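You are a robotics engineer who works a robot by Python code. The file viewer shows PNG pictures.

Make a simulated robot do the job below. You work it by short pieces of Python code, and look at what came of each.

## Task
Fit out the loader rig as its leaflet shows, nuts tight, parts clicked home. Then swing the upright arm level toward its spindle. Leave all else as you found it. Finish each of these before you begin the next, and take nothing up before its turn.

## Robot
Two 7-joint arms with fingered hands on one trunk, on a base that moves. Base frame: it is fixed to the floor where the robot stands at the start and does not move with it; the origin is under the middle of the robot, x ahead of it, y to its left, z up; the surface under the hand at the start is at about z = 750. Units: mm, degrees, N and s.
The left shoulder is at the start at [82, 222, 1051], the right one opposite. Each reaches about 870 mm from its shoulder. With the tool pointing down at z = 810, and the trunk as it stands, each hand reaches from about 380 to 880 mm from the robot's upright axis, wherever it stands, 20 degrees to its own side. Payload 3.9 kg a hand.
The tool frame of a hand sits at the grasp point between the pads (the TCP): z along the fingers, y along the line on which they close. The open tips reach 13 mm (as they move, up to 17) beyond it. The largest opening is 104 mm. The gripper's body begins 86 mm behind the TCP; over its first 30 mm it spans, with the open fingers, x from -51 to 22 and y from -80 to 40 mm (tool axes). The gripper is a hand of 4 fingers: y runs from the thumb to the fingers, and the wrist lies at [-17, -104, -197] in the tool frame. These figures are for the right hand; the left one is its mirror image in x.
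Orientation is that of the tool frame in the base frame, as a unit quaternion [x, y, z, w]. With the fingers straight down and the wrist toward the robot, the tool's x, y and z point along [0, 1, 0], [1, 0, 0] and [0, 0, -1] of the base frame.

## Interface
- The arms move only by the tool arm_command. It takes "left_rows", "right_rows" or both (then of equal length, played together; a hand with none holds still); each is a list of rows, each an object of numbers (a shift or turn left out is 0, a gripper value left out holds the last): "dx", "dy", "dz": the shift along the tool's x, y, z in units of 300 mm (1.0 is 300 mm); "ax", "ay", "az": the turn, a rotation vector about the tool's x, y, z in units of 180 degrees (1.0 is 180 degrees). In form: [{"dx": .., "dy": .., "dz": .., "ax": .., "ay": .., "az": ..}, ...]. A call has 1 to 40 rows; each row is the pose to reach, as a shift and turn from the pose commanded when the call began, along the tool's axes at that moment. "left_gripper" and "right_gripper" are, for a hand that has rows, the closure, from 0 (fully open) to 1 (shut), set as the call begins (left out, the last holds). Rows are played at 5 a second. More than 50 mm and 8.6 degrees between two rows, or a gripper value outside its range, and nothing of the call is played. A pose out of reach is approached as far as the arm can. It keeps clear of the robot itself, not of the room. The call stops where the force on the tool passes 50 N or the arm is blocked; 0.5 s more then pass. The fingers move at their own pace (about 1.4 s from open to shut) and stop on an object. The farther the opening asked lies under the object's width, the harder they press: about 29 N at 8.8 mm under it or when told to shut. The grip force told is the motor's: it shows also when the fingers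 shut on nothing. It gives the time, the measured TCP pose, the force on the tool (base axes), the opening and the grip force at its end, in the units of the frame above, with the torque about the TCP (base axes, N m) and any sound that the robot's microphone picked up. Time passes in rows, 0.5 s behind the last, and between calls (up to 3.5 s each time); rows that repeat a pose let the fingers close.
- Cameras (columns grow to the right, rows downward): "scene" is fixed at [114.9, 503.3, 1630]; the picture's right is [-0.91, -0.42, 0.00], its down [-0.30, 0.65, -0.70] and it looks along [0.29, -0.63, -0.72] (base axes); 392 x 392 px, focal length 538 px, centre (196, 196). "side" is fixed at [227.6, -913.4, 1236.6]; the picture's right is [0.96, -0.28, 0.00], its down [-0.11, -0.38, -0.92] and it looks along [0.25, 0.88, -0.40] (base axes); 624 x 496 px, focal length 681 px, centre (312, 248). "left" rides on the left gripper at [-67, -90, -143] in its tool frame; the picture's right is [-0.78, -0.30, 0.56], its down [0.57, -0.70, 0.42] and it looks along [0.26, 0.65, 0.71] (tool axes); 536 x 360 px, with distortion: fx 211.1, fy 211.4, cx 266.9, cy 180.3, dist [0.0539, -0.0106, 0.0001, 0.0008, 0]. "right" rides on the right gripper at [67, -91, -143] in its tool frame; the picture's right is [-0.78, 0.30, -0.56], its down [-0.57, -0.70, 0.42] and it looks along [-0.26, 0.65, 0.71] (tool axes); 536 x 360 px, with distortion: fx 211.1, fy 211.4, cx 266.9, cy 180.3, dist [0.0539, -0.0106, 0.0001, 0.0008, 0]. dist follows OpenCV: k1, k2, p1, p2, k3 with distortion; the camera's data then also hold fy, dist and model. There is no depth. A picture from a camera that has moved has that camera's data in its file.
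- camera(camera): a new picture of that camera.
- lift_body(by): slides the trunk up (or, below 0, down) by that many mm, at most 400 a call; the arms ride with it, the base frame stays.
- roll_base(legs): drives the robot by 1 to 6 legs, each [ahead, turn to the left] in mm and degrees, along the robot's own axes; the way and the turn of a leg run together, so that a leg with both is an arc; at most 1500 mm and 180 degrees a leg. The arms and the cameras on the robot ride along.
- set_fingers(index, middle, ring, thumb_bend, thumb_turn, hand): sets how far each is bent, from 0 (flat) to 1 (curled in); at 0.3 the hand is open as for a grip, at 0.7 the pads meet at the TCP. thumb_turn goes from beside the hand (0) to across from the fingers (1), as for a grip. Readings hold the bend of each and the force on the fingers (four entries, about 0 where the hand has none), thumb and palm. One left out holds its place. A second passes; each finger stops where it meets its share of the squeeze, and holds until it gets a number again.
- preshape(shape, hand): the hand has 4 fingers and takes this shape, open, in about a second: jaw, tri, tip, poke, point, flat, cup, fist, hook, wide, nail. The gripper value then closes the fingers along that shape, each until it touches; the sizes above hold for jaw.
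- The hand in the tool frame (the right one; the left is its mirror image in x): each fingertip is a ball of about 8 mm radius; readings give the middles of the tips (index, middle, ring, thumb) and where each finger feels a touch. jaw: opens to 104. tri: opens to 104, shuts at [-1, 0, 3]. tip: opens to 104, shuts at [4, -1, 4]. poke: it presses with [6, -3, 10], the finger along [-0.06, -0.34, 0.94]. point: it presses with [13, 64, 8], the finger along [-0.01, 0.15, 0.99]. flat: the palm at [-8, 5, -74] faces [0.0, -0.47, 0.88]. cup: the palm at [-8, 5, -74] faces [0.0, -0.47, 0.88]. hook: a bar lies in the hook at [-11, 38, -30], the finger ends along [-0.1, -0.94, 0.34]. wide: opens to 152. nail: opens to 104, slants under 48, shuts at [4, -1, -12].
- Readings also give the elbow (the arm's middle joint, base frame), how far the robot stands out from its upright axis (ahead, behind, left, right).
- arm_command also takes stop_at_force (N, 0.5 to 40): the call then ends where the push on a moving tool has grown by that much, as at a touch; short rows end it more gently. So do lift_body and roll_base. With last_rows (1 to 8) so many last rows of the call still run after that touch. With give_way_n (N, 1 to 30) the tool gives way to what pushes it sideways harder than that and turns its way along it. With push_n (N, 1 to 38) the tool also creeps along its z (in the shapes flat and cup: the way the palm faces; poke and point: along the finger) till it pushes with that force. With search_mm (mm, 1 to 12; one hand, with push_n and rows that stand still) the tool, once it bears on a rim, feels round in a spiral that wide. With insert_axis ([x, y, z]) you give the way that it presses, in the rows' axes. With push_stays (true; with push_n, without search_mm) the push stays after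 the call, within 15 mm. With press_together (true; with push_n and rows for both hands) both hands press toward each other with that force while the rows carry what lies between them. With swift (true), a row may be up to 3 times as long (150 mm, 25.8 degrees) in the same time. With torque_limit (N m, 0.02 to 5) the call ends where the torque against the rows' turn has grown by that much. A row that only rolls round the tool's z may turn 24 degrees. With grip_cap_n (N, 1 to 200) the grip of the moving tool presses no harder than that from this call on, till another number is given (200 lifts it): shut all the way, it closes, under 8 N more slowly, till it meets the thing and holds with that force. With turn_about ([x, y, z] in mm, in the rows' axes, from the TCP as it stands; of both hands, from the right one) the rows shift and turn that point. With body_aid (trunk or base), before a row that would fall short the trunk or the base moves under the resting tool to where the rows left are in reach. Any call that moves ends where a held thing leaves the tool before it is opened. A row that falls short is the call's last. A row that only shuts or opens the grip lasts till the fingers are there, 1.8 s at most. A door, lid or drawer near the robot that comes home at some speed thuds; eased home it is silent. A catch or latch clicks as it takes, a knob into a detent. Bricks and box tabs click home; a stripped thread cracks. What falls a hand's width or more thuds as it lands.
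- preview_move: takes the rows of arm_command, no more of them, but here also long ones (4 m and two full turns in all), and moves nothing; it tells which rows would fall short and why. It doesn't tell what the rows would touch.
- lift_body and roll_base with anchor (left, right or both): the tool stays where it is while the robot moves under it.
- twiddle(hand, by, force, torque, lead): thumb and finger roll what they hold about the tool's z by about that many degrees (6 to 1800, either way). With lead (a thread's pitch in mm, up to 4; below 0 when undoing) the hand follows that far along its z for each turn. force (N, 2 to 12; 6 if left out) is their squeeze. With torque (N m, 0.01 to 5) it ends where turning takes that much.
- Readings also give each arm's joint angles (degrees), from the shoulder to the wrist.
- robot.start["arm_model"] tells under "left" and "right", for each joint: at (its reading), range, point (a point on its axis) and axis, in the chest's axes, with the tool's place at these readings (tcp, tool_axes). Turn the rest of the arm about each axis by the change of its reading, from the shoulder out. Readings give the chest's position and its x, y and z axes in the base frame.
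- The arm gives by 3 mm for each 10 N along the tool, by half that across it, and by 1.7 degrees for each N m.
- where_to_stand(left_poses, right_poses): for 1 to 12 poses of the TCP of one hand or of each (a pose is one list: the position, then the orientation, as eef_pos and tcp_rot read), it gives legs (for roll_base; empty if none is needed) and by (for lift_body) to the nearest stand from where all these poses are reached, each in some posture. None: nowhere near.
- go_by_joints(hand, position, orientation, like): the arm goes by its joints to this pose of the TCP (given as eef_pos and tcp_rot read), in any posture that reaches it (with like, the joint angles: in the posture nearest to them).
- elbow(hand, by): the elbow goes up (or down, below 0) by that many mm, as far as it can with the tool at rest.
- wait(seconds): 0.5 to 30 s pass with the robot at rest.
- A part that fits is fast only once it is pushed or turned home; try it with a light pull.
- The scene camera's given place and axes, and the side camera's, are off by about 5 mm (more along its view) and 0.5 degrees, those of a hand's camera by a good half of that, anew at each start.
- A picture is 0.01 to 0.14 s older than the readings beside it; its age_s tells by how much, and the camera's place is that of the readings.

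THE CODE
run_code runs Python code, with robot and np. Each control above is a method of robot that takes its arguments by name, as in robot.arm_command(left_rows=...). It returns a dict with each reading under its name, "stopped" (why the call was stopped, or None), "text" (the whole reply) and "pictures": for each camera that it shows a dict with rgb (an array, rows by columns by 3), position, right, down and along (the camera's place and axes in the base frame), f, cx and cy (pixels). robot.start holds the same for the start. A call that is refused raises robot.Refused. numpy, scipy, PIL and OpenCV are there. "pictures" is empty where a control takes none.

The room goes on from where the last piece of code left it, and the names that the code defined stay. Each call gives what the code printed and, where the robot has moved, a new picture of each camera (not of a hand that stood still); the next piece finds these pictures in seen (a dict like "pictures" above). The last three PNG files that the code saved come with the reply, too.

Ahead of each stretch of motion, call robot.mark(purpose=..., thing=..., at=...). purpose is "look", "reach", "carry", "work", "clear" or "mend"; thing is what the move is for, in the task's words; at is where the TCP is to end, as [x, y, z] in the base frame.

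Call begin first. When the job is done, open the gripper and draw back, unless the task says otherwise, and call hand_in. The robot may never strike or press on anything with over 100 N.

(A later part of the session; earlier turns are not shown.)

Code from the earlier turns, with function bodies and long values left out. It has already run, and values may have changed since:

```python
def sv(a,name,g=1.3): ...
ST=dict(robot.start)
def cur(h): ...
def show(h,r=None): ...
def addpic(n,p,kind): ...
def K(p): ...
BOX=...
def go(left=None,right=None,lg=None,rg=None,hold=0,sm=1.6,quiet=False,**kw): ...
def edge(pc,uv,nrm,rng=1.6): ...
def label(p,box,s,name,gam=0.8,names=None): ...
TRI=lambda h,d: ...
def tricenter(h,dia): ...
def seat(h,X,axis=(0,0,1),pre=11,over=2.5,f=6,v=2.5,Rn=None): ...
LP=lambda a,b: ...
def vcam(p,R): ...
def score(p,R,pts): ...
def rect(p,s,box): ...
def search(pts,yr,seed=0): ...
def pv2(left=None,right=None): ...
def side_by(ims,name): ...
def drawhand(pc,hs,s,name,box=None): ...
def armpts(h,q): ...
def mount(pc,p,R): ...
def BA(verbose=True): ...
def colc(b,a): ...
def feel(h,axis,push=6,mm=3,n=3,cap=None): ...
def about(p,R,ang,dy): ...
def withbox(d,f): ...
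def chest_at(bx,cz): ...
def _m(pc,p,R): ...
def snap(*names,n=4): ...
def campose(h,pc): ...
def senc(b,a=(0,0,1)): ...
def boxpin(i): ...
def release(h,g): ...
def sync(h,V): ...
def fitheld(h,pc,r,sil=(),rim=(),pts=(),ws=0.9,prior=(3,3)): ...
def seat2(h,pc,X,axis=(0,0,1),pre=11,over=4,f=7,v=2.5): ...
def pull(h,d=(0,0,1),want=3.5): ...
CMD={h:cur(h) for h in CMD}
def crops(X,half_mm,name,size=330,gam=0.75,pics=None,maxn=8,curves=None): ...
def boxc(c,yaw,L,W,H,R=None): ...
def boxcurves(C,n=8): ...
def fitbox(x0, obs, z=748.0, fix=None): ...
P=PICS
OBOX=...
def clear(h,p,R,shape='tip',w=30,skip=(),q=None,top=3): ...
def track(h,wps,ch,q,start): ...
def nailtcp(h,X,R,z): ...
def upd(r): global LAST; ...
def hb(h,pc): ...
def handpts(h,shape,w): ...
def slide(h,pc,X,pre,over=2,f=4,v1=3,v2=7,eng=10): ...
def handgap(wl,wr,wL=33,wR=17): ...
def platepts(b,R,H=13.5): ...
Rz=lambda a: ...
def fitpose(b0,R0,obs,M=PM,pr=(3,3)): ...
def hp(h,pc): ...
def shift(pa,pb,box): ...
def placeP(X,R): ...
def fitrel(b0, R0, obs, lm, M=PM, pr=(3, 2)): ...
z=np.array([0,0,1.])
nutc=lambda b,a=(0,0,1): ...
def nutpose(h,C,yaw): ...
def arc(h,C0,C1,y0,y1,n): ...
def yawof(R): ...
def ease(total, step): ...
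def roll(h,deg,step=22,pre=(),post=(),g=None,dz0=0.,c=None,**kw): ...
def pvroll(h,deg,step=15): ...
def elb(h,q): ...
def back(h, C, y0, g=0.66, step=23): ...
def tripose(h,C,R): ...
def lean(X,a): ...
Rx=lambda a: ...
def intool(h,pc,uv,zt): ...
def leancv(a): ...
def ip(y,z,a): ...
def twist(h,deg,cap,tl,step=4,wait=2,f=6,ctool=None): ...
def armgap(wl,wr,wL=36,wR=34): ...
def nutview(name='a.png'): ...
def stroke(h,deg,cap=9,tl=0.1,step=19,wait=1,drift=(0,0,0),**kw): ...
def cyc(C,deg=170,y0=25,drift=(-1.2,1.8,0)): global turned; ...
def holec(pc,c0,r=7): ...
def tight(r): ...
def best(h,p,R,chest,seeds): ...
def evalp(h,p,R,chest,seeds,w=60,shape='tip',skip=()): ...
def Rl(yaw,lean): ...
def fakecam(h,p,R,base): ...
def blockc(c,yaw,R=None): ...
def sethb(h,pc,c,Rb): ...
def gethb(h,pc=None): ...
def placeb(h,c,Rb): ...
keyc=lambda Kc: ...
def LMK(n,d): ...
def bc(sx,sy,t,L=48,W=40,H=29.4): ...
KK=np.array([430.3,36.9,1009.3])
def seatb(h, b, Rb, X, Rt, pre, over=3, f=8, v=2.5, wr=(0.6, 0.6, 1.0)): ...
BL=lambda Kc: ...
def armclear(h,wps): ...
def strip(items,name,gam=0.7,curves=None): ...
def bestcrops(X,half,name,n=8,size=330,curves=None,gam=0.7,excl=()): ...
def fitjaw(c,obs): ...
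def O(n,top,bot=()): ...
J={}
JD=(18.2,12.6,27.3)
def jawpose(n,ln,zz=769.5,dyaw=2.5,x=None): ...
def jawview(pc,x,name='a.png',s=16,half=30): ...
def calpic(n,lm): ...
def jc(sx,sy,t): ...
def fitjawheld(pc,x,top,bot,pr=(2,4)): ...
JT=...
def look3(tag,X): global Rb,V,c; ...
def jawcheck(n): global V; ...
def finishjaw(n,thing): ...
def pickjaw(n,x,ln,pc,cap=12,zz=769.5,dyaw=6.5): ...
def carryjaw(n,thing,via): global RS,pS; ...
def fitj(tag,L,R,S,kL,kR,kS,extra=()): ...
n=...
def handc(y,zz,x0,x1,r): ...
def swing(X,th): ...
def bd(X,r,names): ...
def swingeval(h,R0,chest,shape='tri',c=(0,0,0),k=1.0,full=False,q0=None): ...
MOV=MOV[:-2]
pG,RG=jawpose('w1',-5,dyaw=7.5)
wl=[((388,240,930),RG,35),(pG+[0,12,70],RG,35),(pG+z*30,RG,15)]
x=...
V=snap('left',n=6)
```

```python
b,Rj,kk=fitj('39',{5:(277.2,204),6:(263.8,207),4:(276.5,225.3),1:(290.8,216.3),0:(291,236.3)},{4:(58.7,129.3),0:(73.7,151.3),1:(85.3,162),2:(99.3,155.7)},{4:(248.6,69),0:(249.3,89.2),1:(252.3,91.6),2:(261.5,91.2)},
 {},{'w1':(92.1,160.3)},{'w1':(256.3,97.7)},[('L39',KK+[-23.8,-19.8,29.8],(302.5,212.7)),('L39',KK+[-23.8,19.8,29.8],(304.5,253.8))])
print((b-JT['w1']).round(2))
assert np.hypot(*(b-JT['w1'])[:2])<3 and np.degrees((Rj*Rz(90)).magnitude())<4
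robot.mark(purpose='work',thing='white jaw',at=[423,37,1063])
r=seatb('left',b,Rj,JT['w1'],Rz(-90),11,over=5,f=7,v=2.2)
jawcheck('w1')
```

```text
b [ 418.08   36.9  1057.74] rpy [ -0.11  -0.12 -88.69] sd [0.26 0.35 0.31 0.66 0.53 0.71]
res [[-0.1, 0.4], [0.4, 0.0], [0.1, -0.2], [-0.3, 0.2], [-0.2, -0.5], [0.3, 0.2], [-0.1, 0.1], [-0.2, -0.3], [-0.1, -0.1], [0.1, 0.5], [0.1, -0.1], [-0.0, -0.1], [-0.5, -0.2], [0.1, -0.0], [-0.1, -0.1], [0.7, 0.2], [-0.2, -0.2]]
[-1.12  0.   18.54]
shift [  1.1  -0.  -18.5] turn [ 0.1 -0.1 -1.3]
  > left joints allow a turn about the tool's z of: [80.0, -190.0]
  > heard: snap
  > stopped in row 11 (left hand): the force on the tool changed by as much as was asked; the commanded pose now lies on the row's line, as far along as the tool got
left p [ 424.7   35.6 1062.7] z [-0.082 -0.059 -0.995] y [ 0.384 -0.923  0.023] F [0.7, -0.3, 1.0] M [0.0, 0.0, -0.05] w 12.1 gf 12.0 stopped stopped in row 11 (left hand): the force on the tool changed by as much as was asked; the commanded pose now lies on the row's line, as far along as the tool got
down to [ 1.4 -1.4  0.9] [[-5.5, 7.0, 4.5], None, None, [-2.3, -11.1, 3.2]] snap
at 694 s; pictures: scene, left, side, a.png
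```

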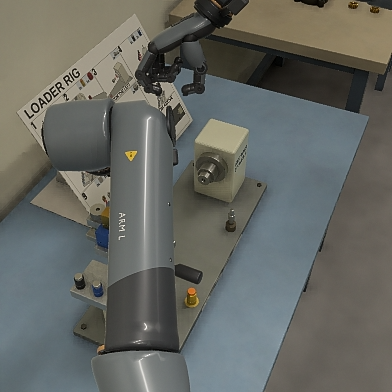

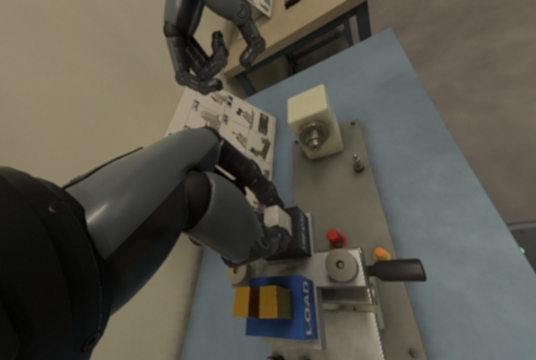

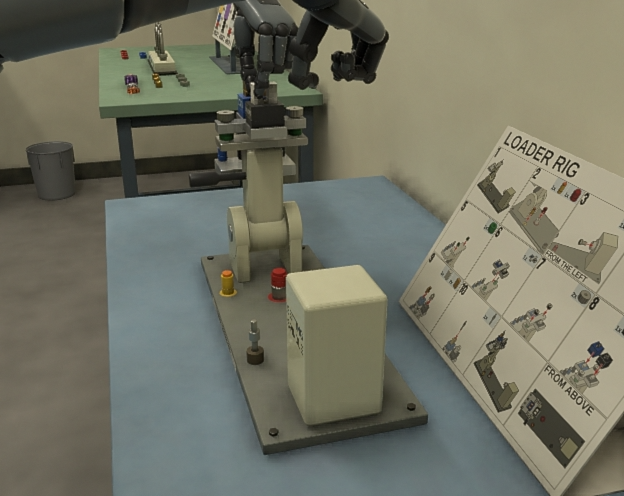

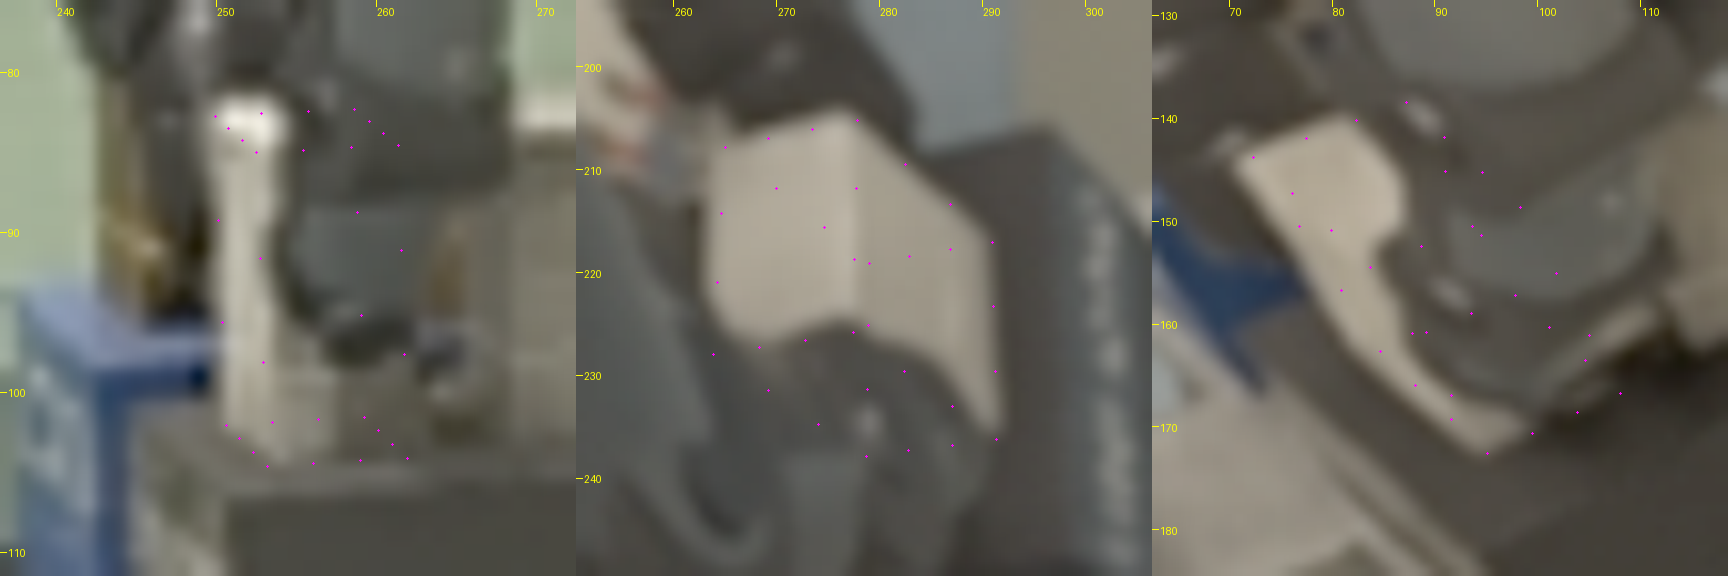

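```python
finishjaw('w1','white jaw');MOV+=['Jw1']
bestcrops(np.array([360.2,-193,797.]),32,'a.png',size=420,gam=0.6)
sv(rect(P['R7'],12,(125,203,212,296)),'b.png')
sv(rect(P['L27'],12,(0,203,212,296)),'c.png',1.4)
```

```text
> left joints allow a turn about the tool's z of: [80.0, -190.0]
PULL mm 2.5 moved [-0.1  0.3  0.4] F [1.0, -0.9, -1.1]
Traceback (most recent call last):
  File "code267", line 1, in <module>
    finishjaw('w1','white jaw');MOV+=['Jw1']
    ~~~~~~~~~^^^^^^^^^^^^^^^^^^
  File "code250", line 4, in finishjaw
    assert f<-1.5
           ^^^^^^
AssertionError
at 695 s; pictures: scene, side
```

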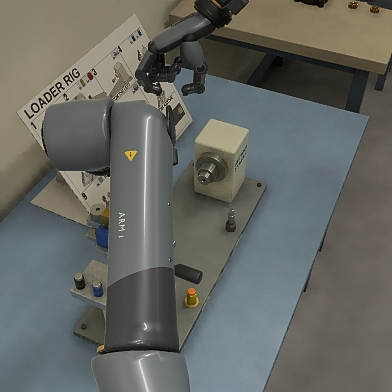

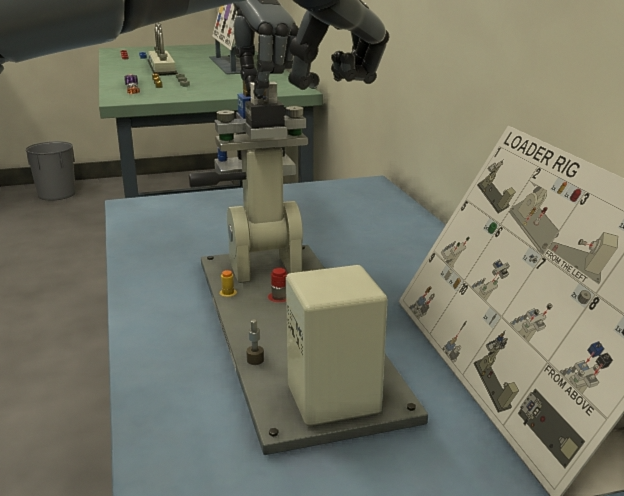

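```python
robot.mark(purpose='work',thing='white jaw',at=[424,36,1066])
f=pull('left',want=2.5)
assert f<-2
robot.mark(purpose='clear',thing='white jaw',at=[424,36,1095])
release('left',0.68);n='w1';OBOX.pop(n);BOX['J'+n]=(tuple(JT[n]-[6.3,9.1,0]),tuple(JT[n]+[6.3,9.1,28]));MOV+=['Jw1']
bestcrops(np.array([360.2,-193,797.]),32,'a.png',size=420,gam=0.6)
sv(rect(P['R7'],12,(125,203,212,296)),'b.png')
sv(rect(P['L27'],8,(0,203,212,296)),'c.png',1.4)
```

```text
> left joints allow a turn about the tool's z of: [80.0, -190.0]
  > heard: pop, pop
PULL mm 2.5 moved [-1.   1.2  5.3] F [-0.1, -0.6, -0.6]
Traceback (most recent call last):
  File "code268", line 3, in <module>
    assert f<-2
           ^^^^
AssertionError
at 696 s; pictures: scene, left, side
```

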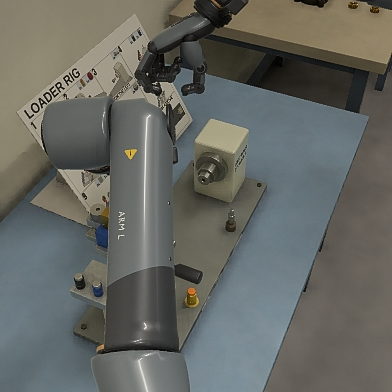

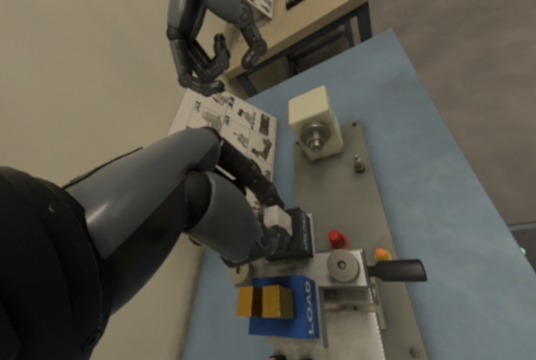

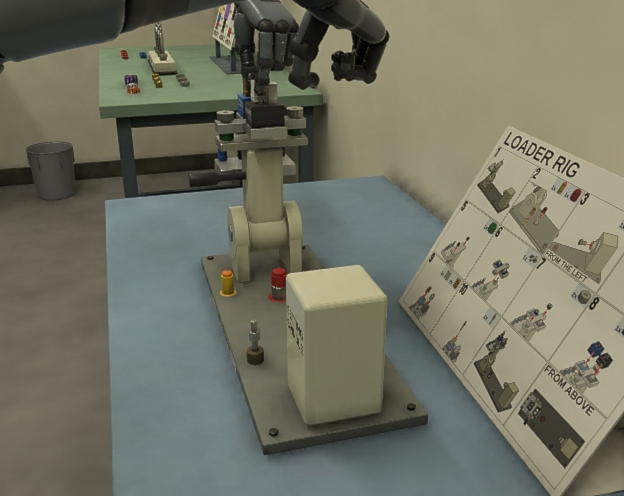

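```python
V=snap('side','left','right',n=10)
for k_,n_ in(('left','L'),('right','R'),('side','S')):addpic(n_+'40',V[k_],k_)
strip([(P['S37'],(230,66,292,136),13),(P['S40'],(230,66,292,136),13)],'a.png',0.6)
strip([(P['R37'],(55,115,155,210),9),(P['R40'],(55,115,155,210),9)],'b.png',0.6)
print(shift(P['S37'],P['S40'],(262,108,284,124)),shift(P['S37'],P['S40'],(212,126,300,150)),shift(P['R37'],P['R40'],(125,160,150,185)),shift(P['R37'],P['R40'],(25,170,80,205)))
show('left');print(ST['left_touch'])
```

```text
Traceback (most recent call last):
  File "code269", line 5, in <module>
    print(shift(P['S37'],P['S40'],(262,108,284,124)),shift(P['S37'],P['S40'],(212,126,300,150)),shift(P['R37'],P['R40'],(125,160,150,185)),shift(P['R37'],P['R40'],(25,170,80,205)))
          ~~~~~^^^^^^^^^^^^^^^^^^^^^^^^^^^^^^^^^^^^^
  File "code140", line 3, in shift
    w=np.eye(2,3,dtype=np.float32);cc,w=cv2.findTransformECC(A,B,w,cv2.MOTION_TRANSLATION,(3,100,1e-5),None,1);return w[:,2].round(2),round(cc,3)
                                        ~~~~~~~~~~~~~~~~~~~~^^^^^^^^^^^^^^^^^^^^^^^^^^^^^^^^^^^^^^^^^^^^^^^^^^
cv2.error: OpenCV(4.12.0) /io/opencv/modules/video/src/ecc.cpp:574: error: (-7:Iterations do not converge) NaN encountered. in function 'findTransformECC'
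at 696 s; pictures: a.png, b.png
```

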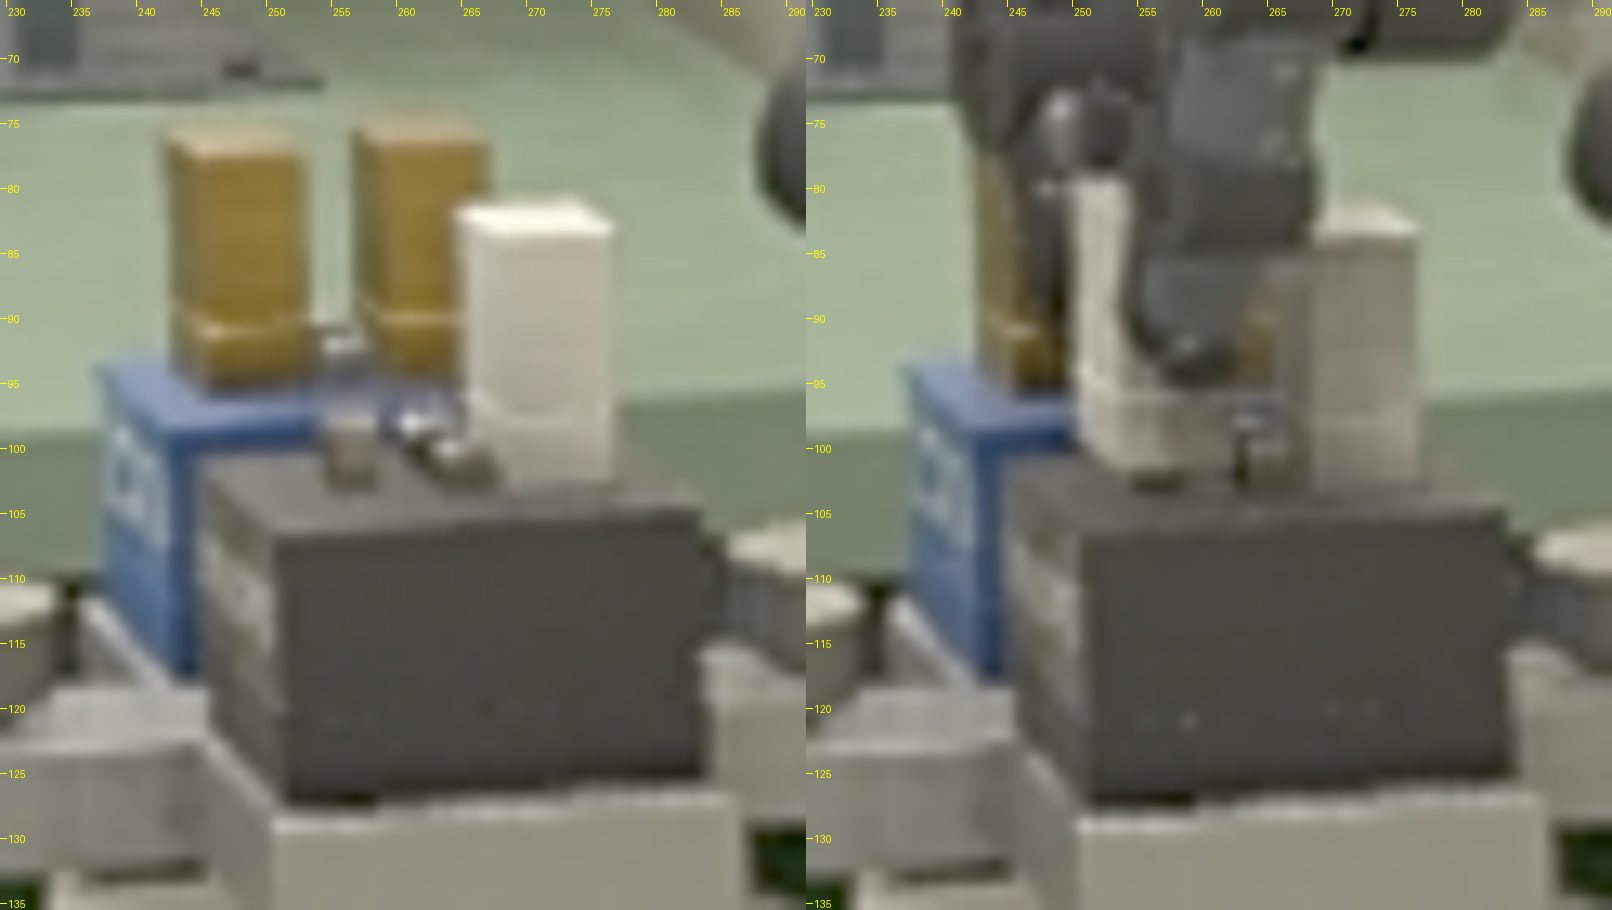

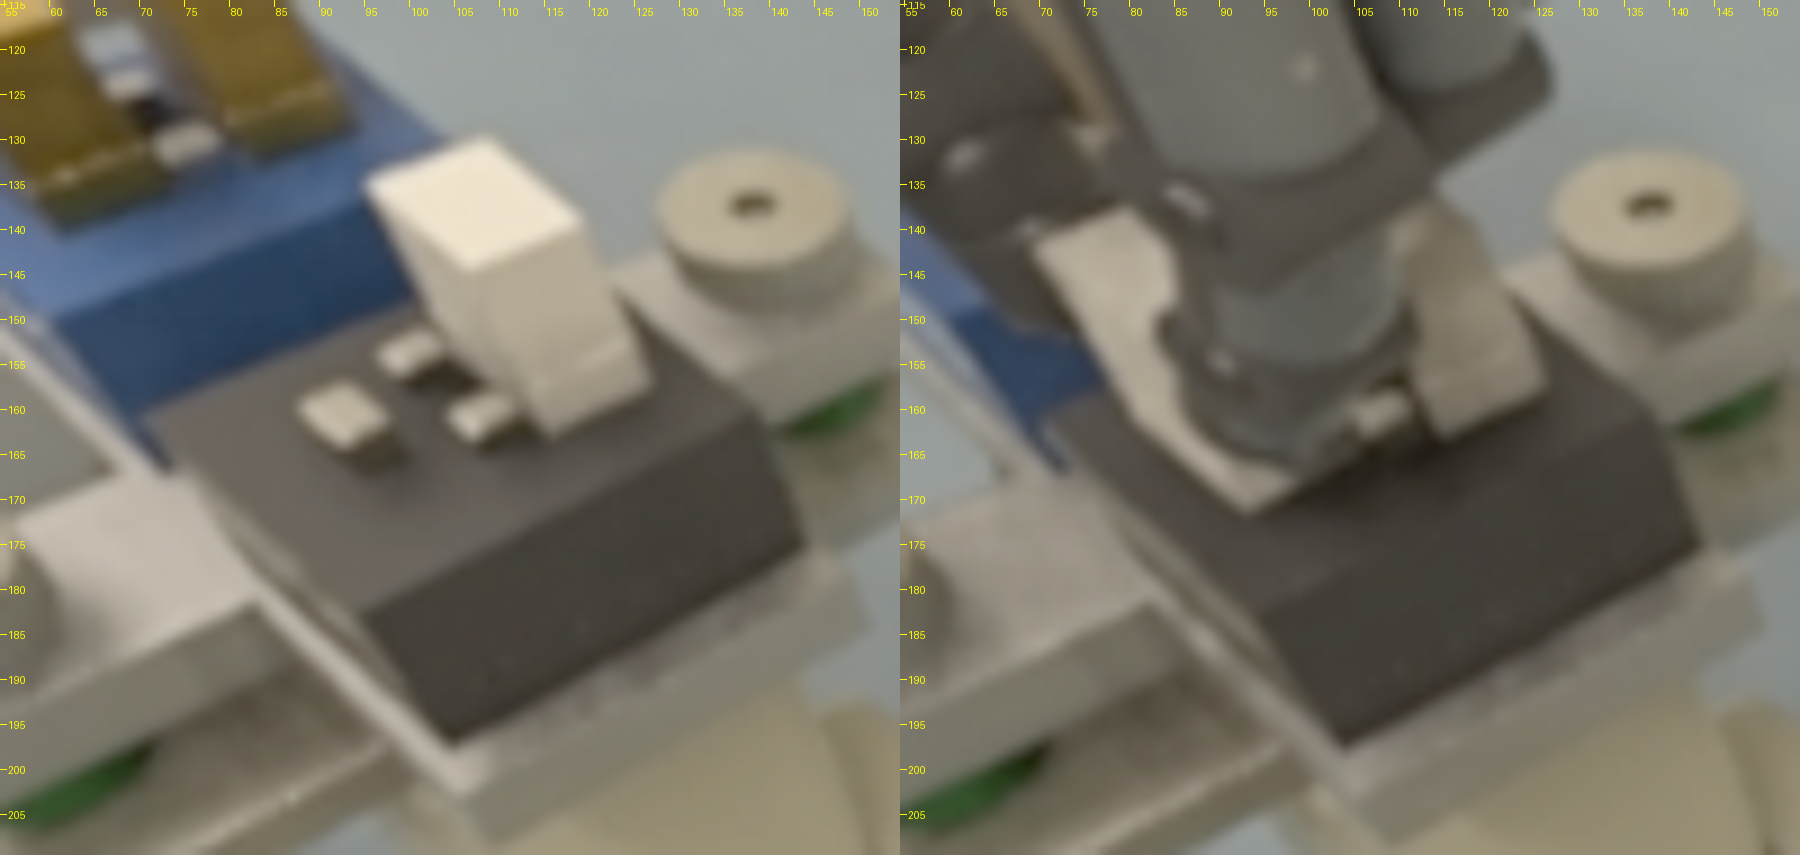

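```python
robot.mark(purpose='mend',thing='white jaw',at=[424,36,1063])
p,R=CMD['left'];print(p.round(1),cur('left')[0].round(1))
r=go(left=[(p+z*8,R,4),(p+z*8.1,R,0.1),(p-z*10,R,2.0)],stop_at_force=8,sm=1.0)
print(r.get('heard'),ST['left_touch'])
jawcheck('w1')
```

```text
[ 424.2   36.3 1067.5] [ 423.6   37.1 1068.4]
left p [ 424.1   36.4 1063.3] z [-0.082 -0.059 -0.995] y [ 0.382 -0.924  0.023] F [-0.2, -1.5, 1.1] M [0.01, 0.03, -0.03] w 11.4 gf 12.0 stopped stopped in row 14 (left hand): the force on the tool changed by as much as was asked; the commanded pose now lies on the row's line, as far along as the tool got
   err [-0.1  0.1  5.8] [-0.02  0.07 -0.01] q [80.0, 60.3, -50.4, 104.2, 107.8, -70.6, -3.1]
  > left joints allow a turn about the tool's z of: [80.0, -190.0]
  > heard: snap
  > stopped in row 14 (left hand): the force on the tool changed by as much as was asked; the commanded pose now lies on the row's line, as far along as the tool got
snap [[-4.8, 6.1, 3.8], None, None, [-0.8, -10.6, 2.1]]
at 700 s; pictures: scene, left, side, a.png
```

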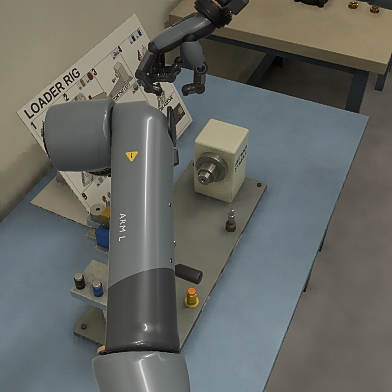

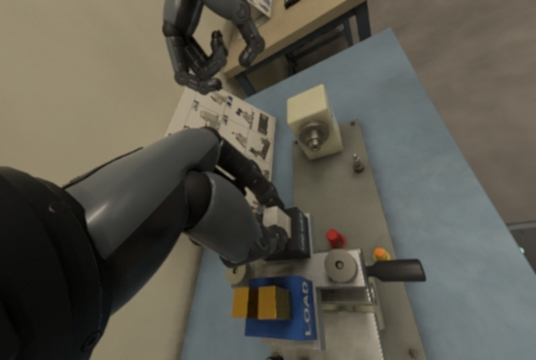

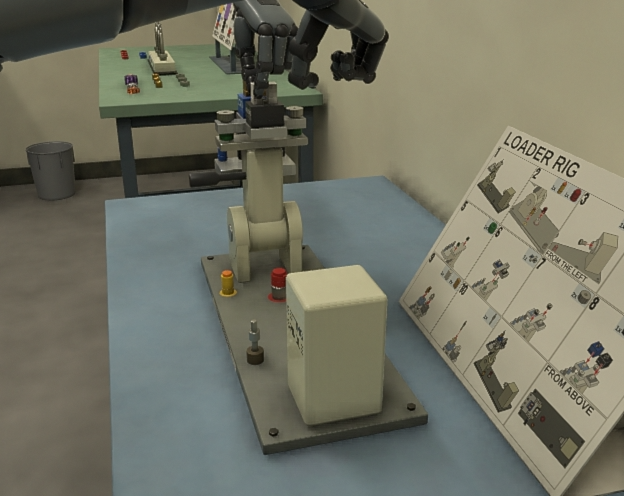

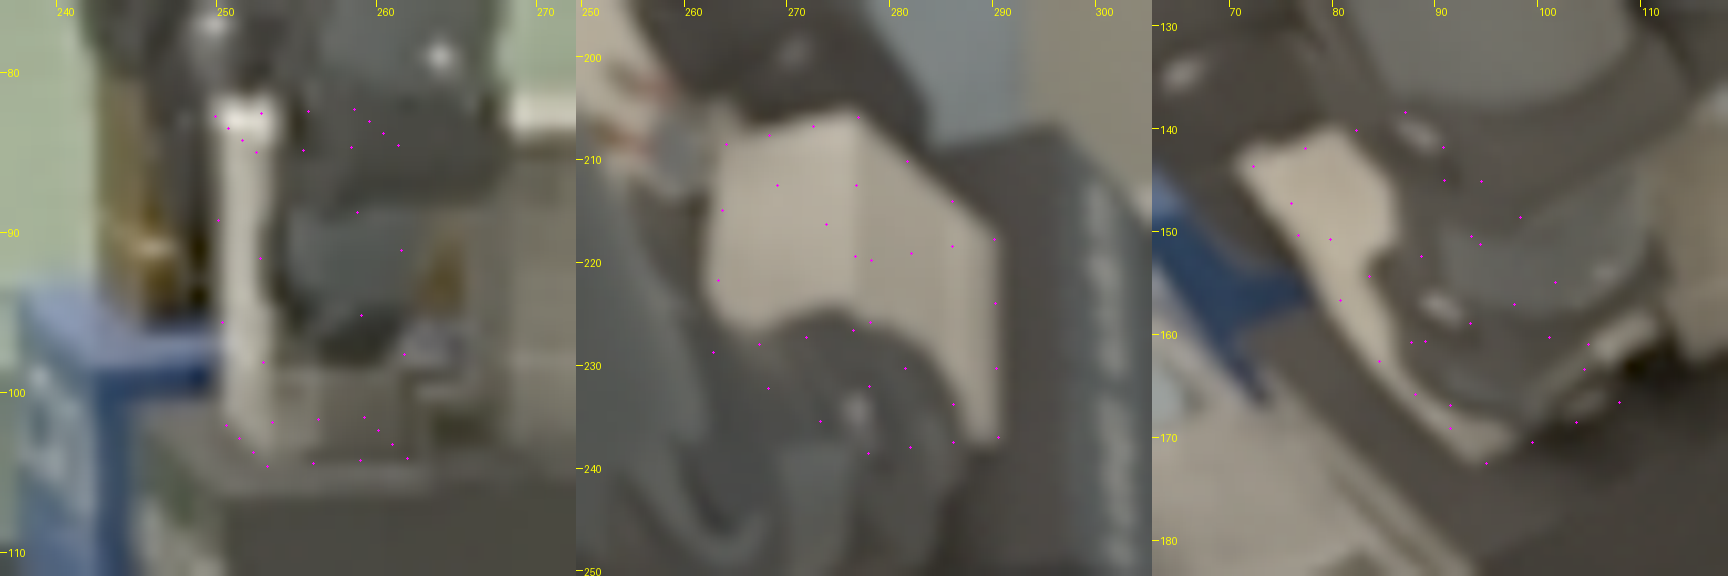

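```python
def softpull(h,f=4,mm=5,v=0.4,d=(0,0,1)):
    p,R=CMD[h];p0=cur(h)[0];F0=np.array(ST[h+'_force']);r=go(**{h:[(p+np.array(d)*mm,R,v)]},sm=0.5,stop_at_force=f,quiet=True);print('F0',F0,'F',ST[h+'_force'],'moved',(cur(h)[0]-p0).round(1),r.get('heard'));return r
robot.mark(purpose='work',thing='white jaw',at=[424,36,1066])
r=softpull('left')
V=snap('side','left','right',n=10)
strip([(P['S37'],(230,66,292,136),13),(V['side'],(230,66,292,136),13)],'a.png',0.6)
strip([(P['R37'],(55,115,155,210),9),(V['right'],(55,115,155,210),9)],'b.png',0.6)
```

```text
> left joints allow a turn about the tool's z of: [80.0, -190.0]
  > heard: pop
F0 [-0.2 -1.5  1.1] F [0.0, -0.7, 0.0] moved [-1.5  0.8  2.2] pop
at 703 s; pictures: scene, left, side, a.png, b.png
```

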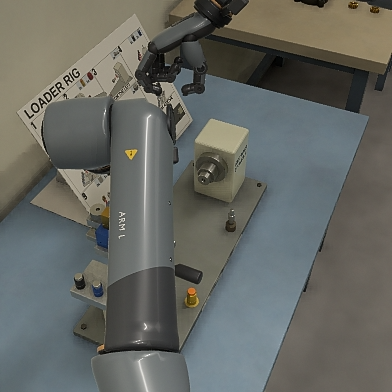

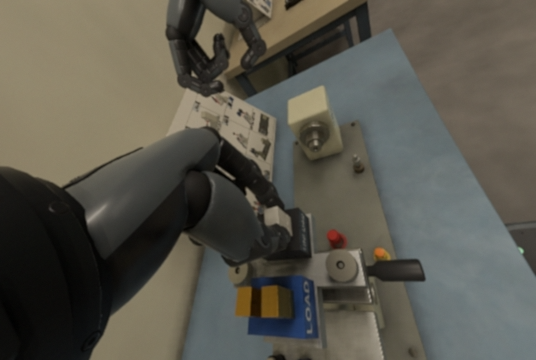

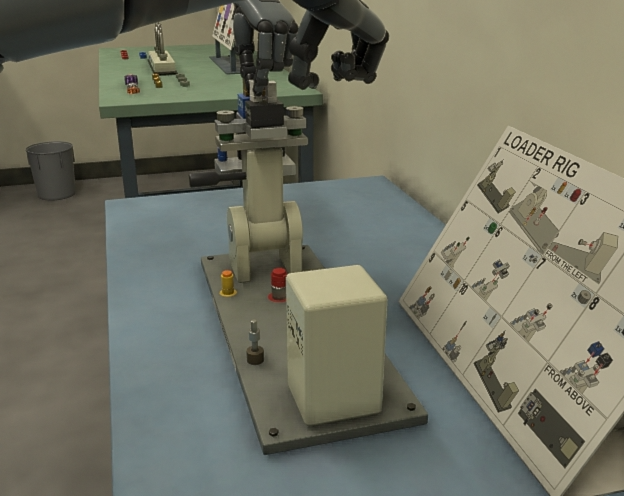

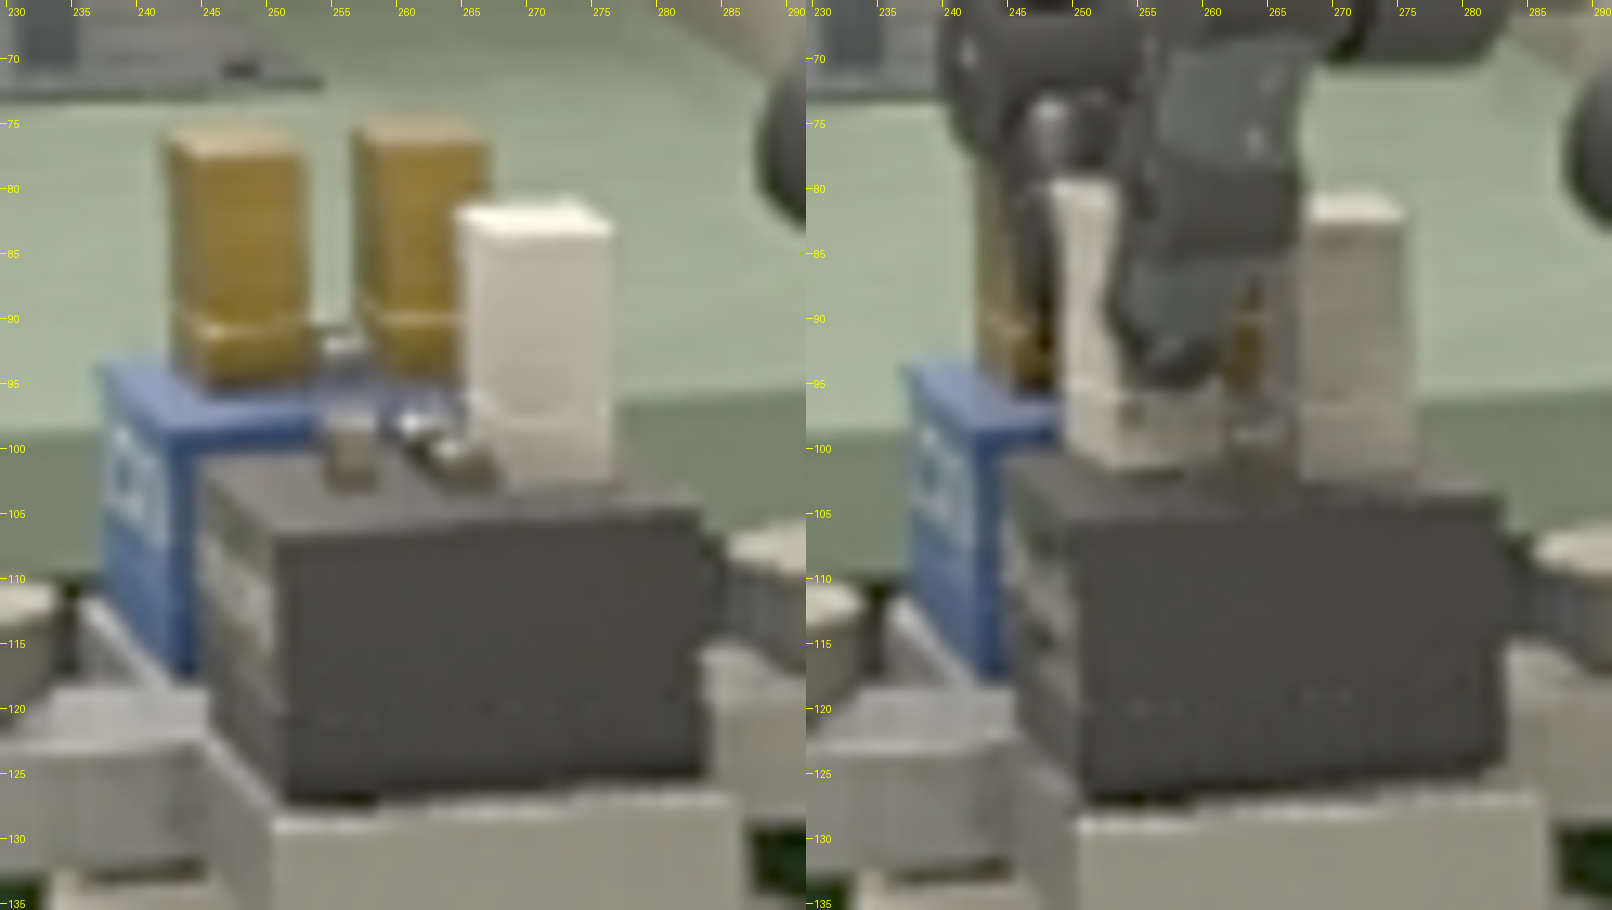

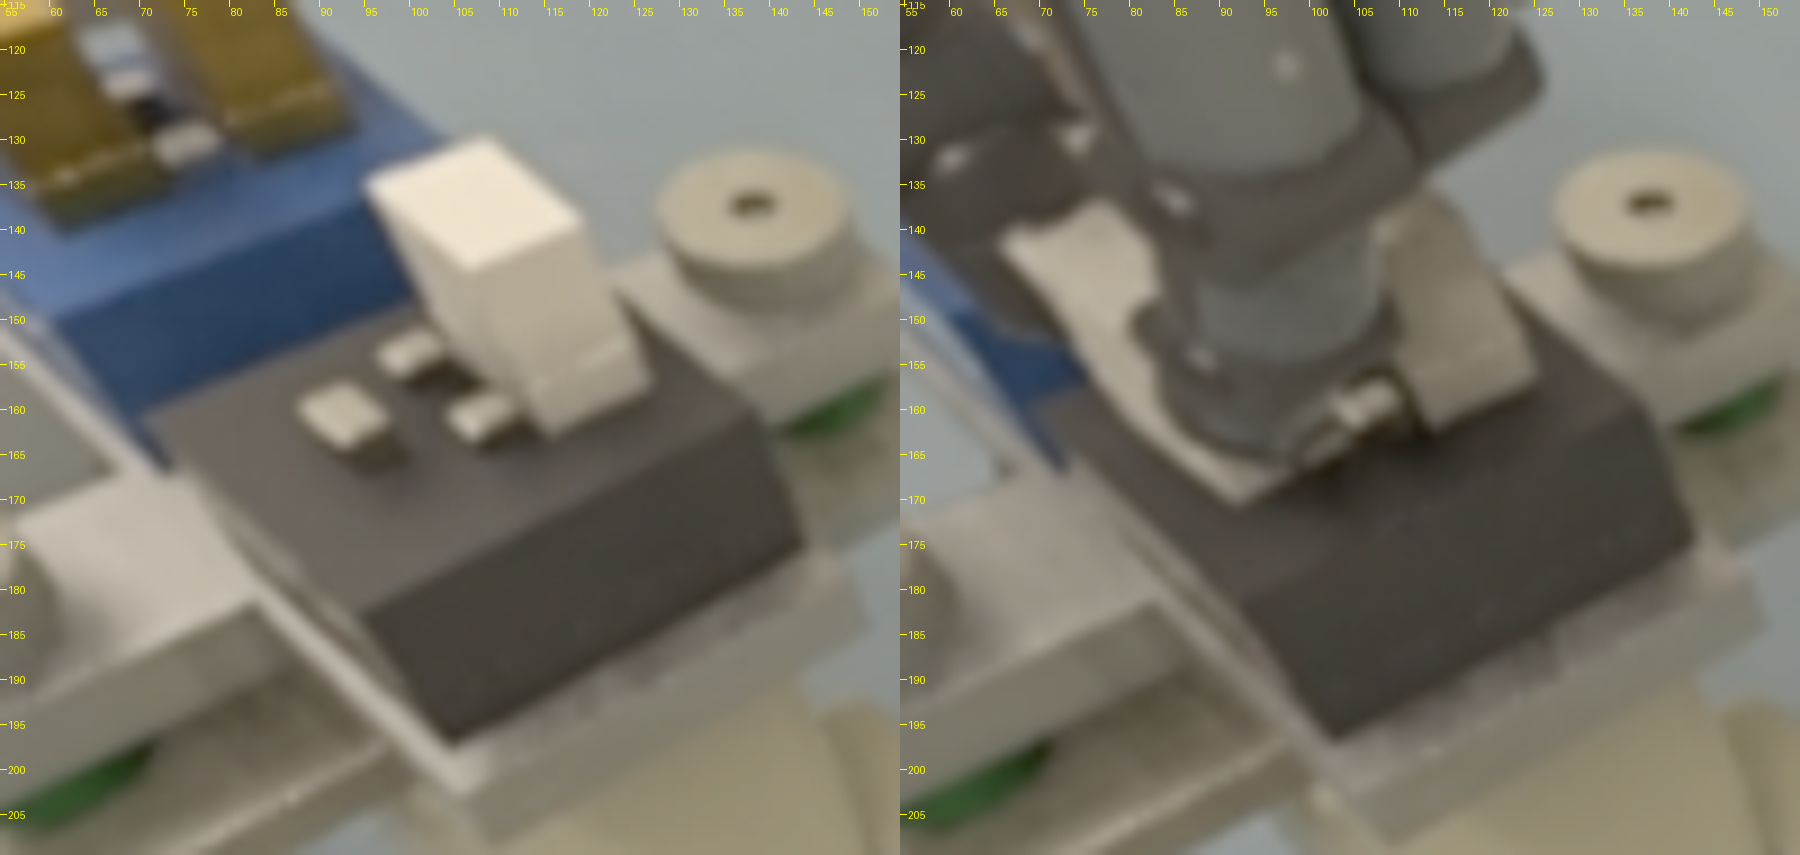

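```python
addpic('S41',V['side'],'side');addpic('R41',V['right'],'right')
robot.mark(purpose='mend',thing='white jaw',at=[424,36,1077])
p,R=CMD['left'];print(p.round(1),cur('left')[0].round(1))
r=go(left=[(p+z*9,R,3)],sm=1.0,hold=2);print([ (k,r[k]) for k in r if 'force' in k and 'left' in k]);print(r['text'][:900])
V=snap('side','left','right',n=10)
for k_,n_ in(('left','L'),('right','R'),('side','S')):addpic(n_+'42',V[k_],k_)
strip([(P['S37'],(230,66,292,136),13),(V['side'],(230,66,292,136),13)],'a.png',0.6)
strip([(P['R37'],(55,115,155,210),9),(V['right'],(55,115,155,210),9)],'b.png',0.6)
```

```text
[ 423.5   36.7 1067.2] [ 422.6   37.2 1065.5]
left p [ 422.4   37.3 1074.6] z [-0.083 -0.055 -0.995] y [ 0.382 -0.924  0.019] F [0.0, 0.6, -1.1] M [0.0, 0.0, -0.01] w 11.1 gf 11.8 stopped None
   err [-1.1  0.6 -1.6] [ 0.22  0.04 -0.01] q [81.0, 60.1, -49.5, 103.4, 108.5, -72.0, -2.8]
  > left joints allow a turn about the tool's z of: [80.0, -180.0]
[('left_force', [0.0, 0.6, -1.1]), ('left_mean force', [0.2, -0.16, 0.02]), ('left_grip_force', 11.8), ('left_finger forces', [11.4, 0.1, 0.1, 0.0, 11.5, 0.0])]
clock: 704.6
left_eef_pos: [422.4, 37.3, 1074.6]
left_tcp_rot: [0.98, 0.194, -0.046, 0.019]
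left_force: [0.0, 0.6, -1.1]
left_mean force: [0.2, -0.16, 0.02]
left_moment: [0.0, 0.0, -0.01]
left_gripper_width: 11.1
left_grip_force: 11.8
left_shape: tip
left_bend: [0.68, 1.0, 1.0, 0.64, 1.0]
left_finger forces: [11.4, 0.1, 0.1, 0.0, 11.5, 0.0]
left_fingertips: [[-8.3, 11.0, 3.0], [11.3, -3.2, -56.9], [29.4, -4.8, -65.5], [0.4, -15.7, 3.0]]
left_touch: [[-6.0, 5.5, 2.9], -, -, [-0.4, -10.9, 2.9]]
left_joint angles: [81.0, 60.1, -49.5, 103.4, 108.5, -72.0, -2.8]
left_elbow: [187.6, 398.1, 1154.2]
right_eef_pos: [465.0, -149.5, 1093.4]
right_tcp_rot: [0.564, 0.804, 0.11, -0.155]
right_force: [0.3, 0.4, 0.0]
right_mean force: [-0.34, -0.18, 0.05]
right_moment: [-0.04, -0.04, 0.03]
right_gripper_width: 30.9
right_grip_force: 0.1
right_shape: nail
right_bend: [0.7, 0.93, 0.95, 0.5, 1.0]
right_fin
at 705 s; pictures: scene, left, side, a.png, b.png
```

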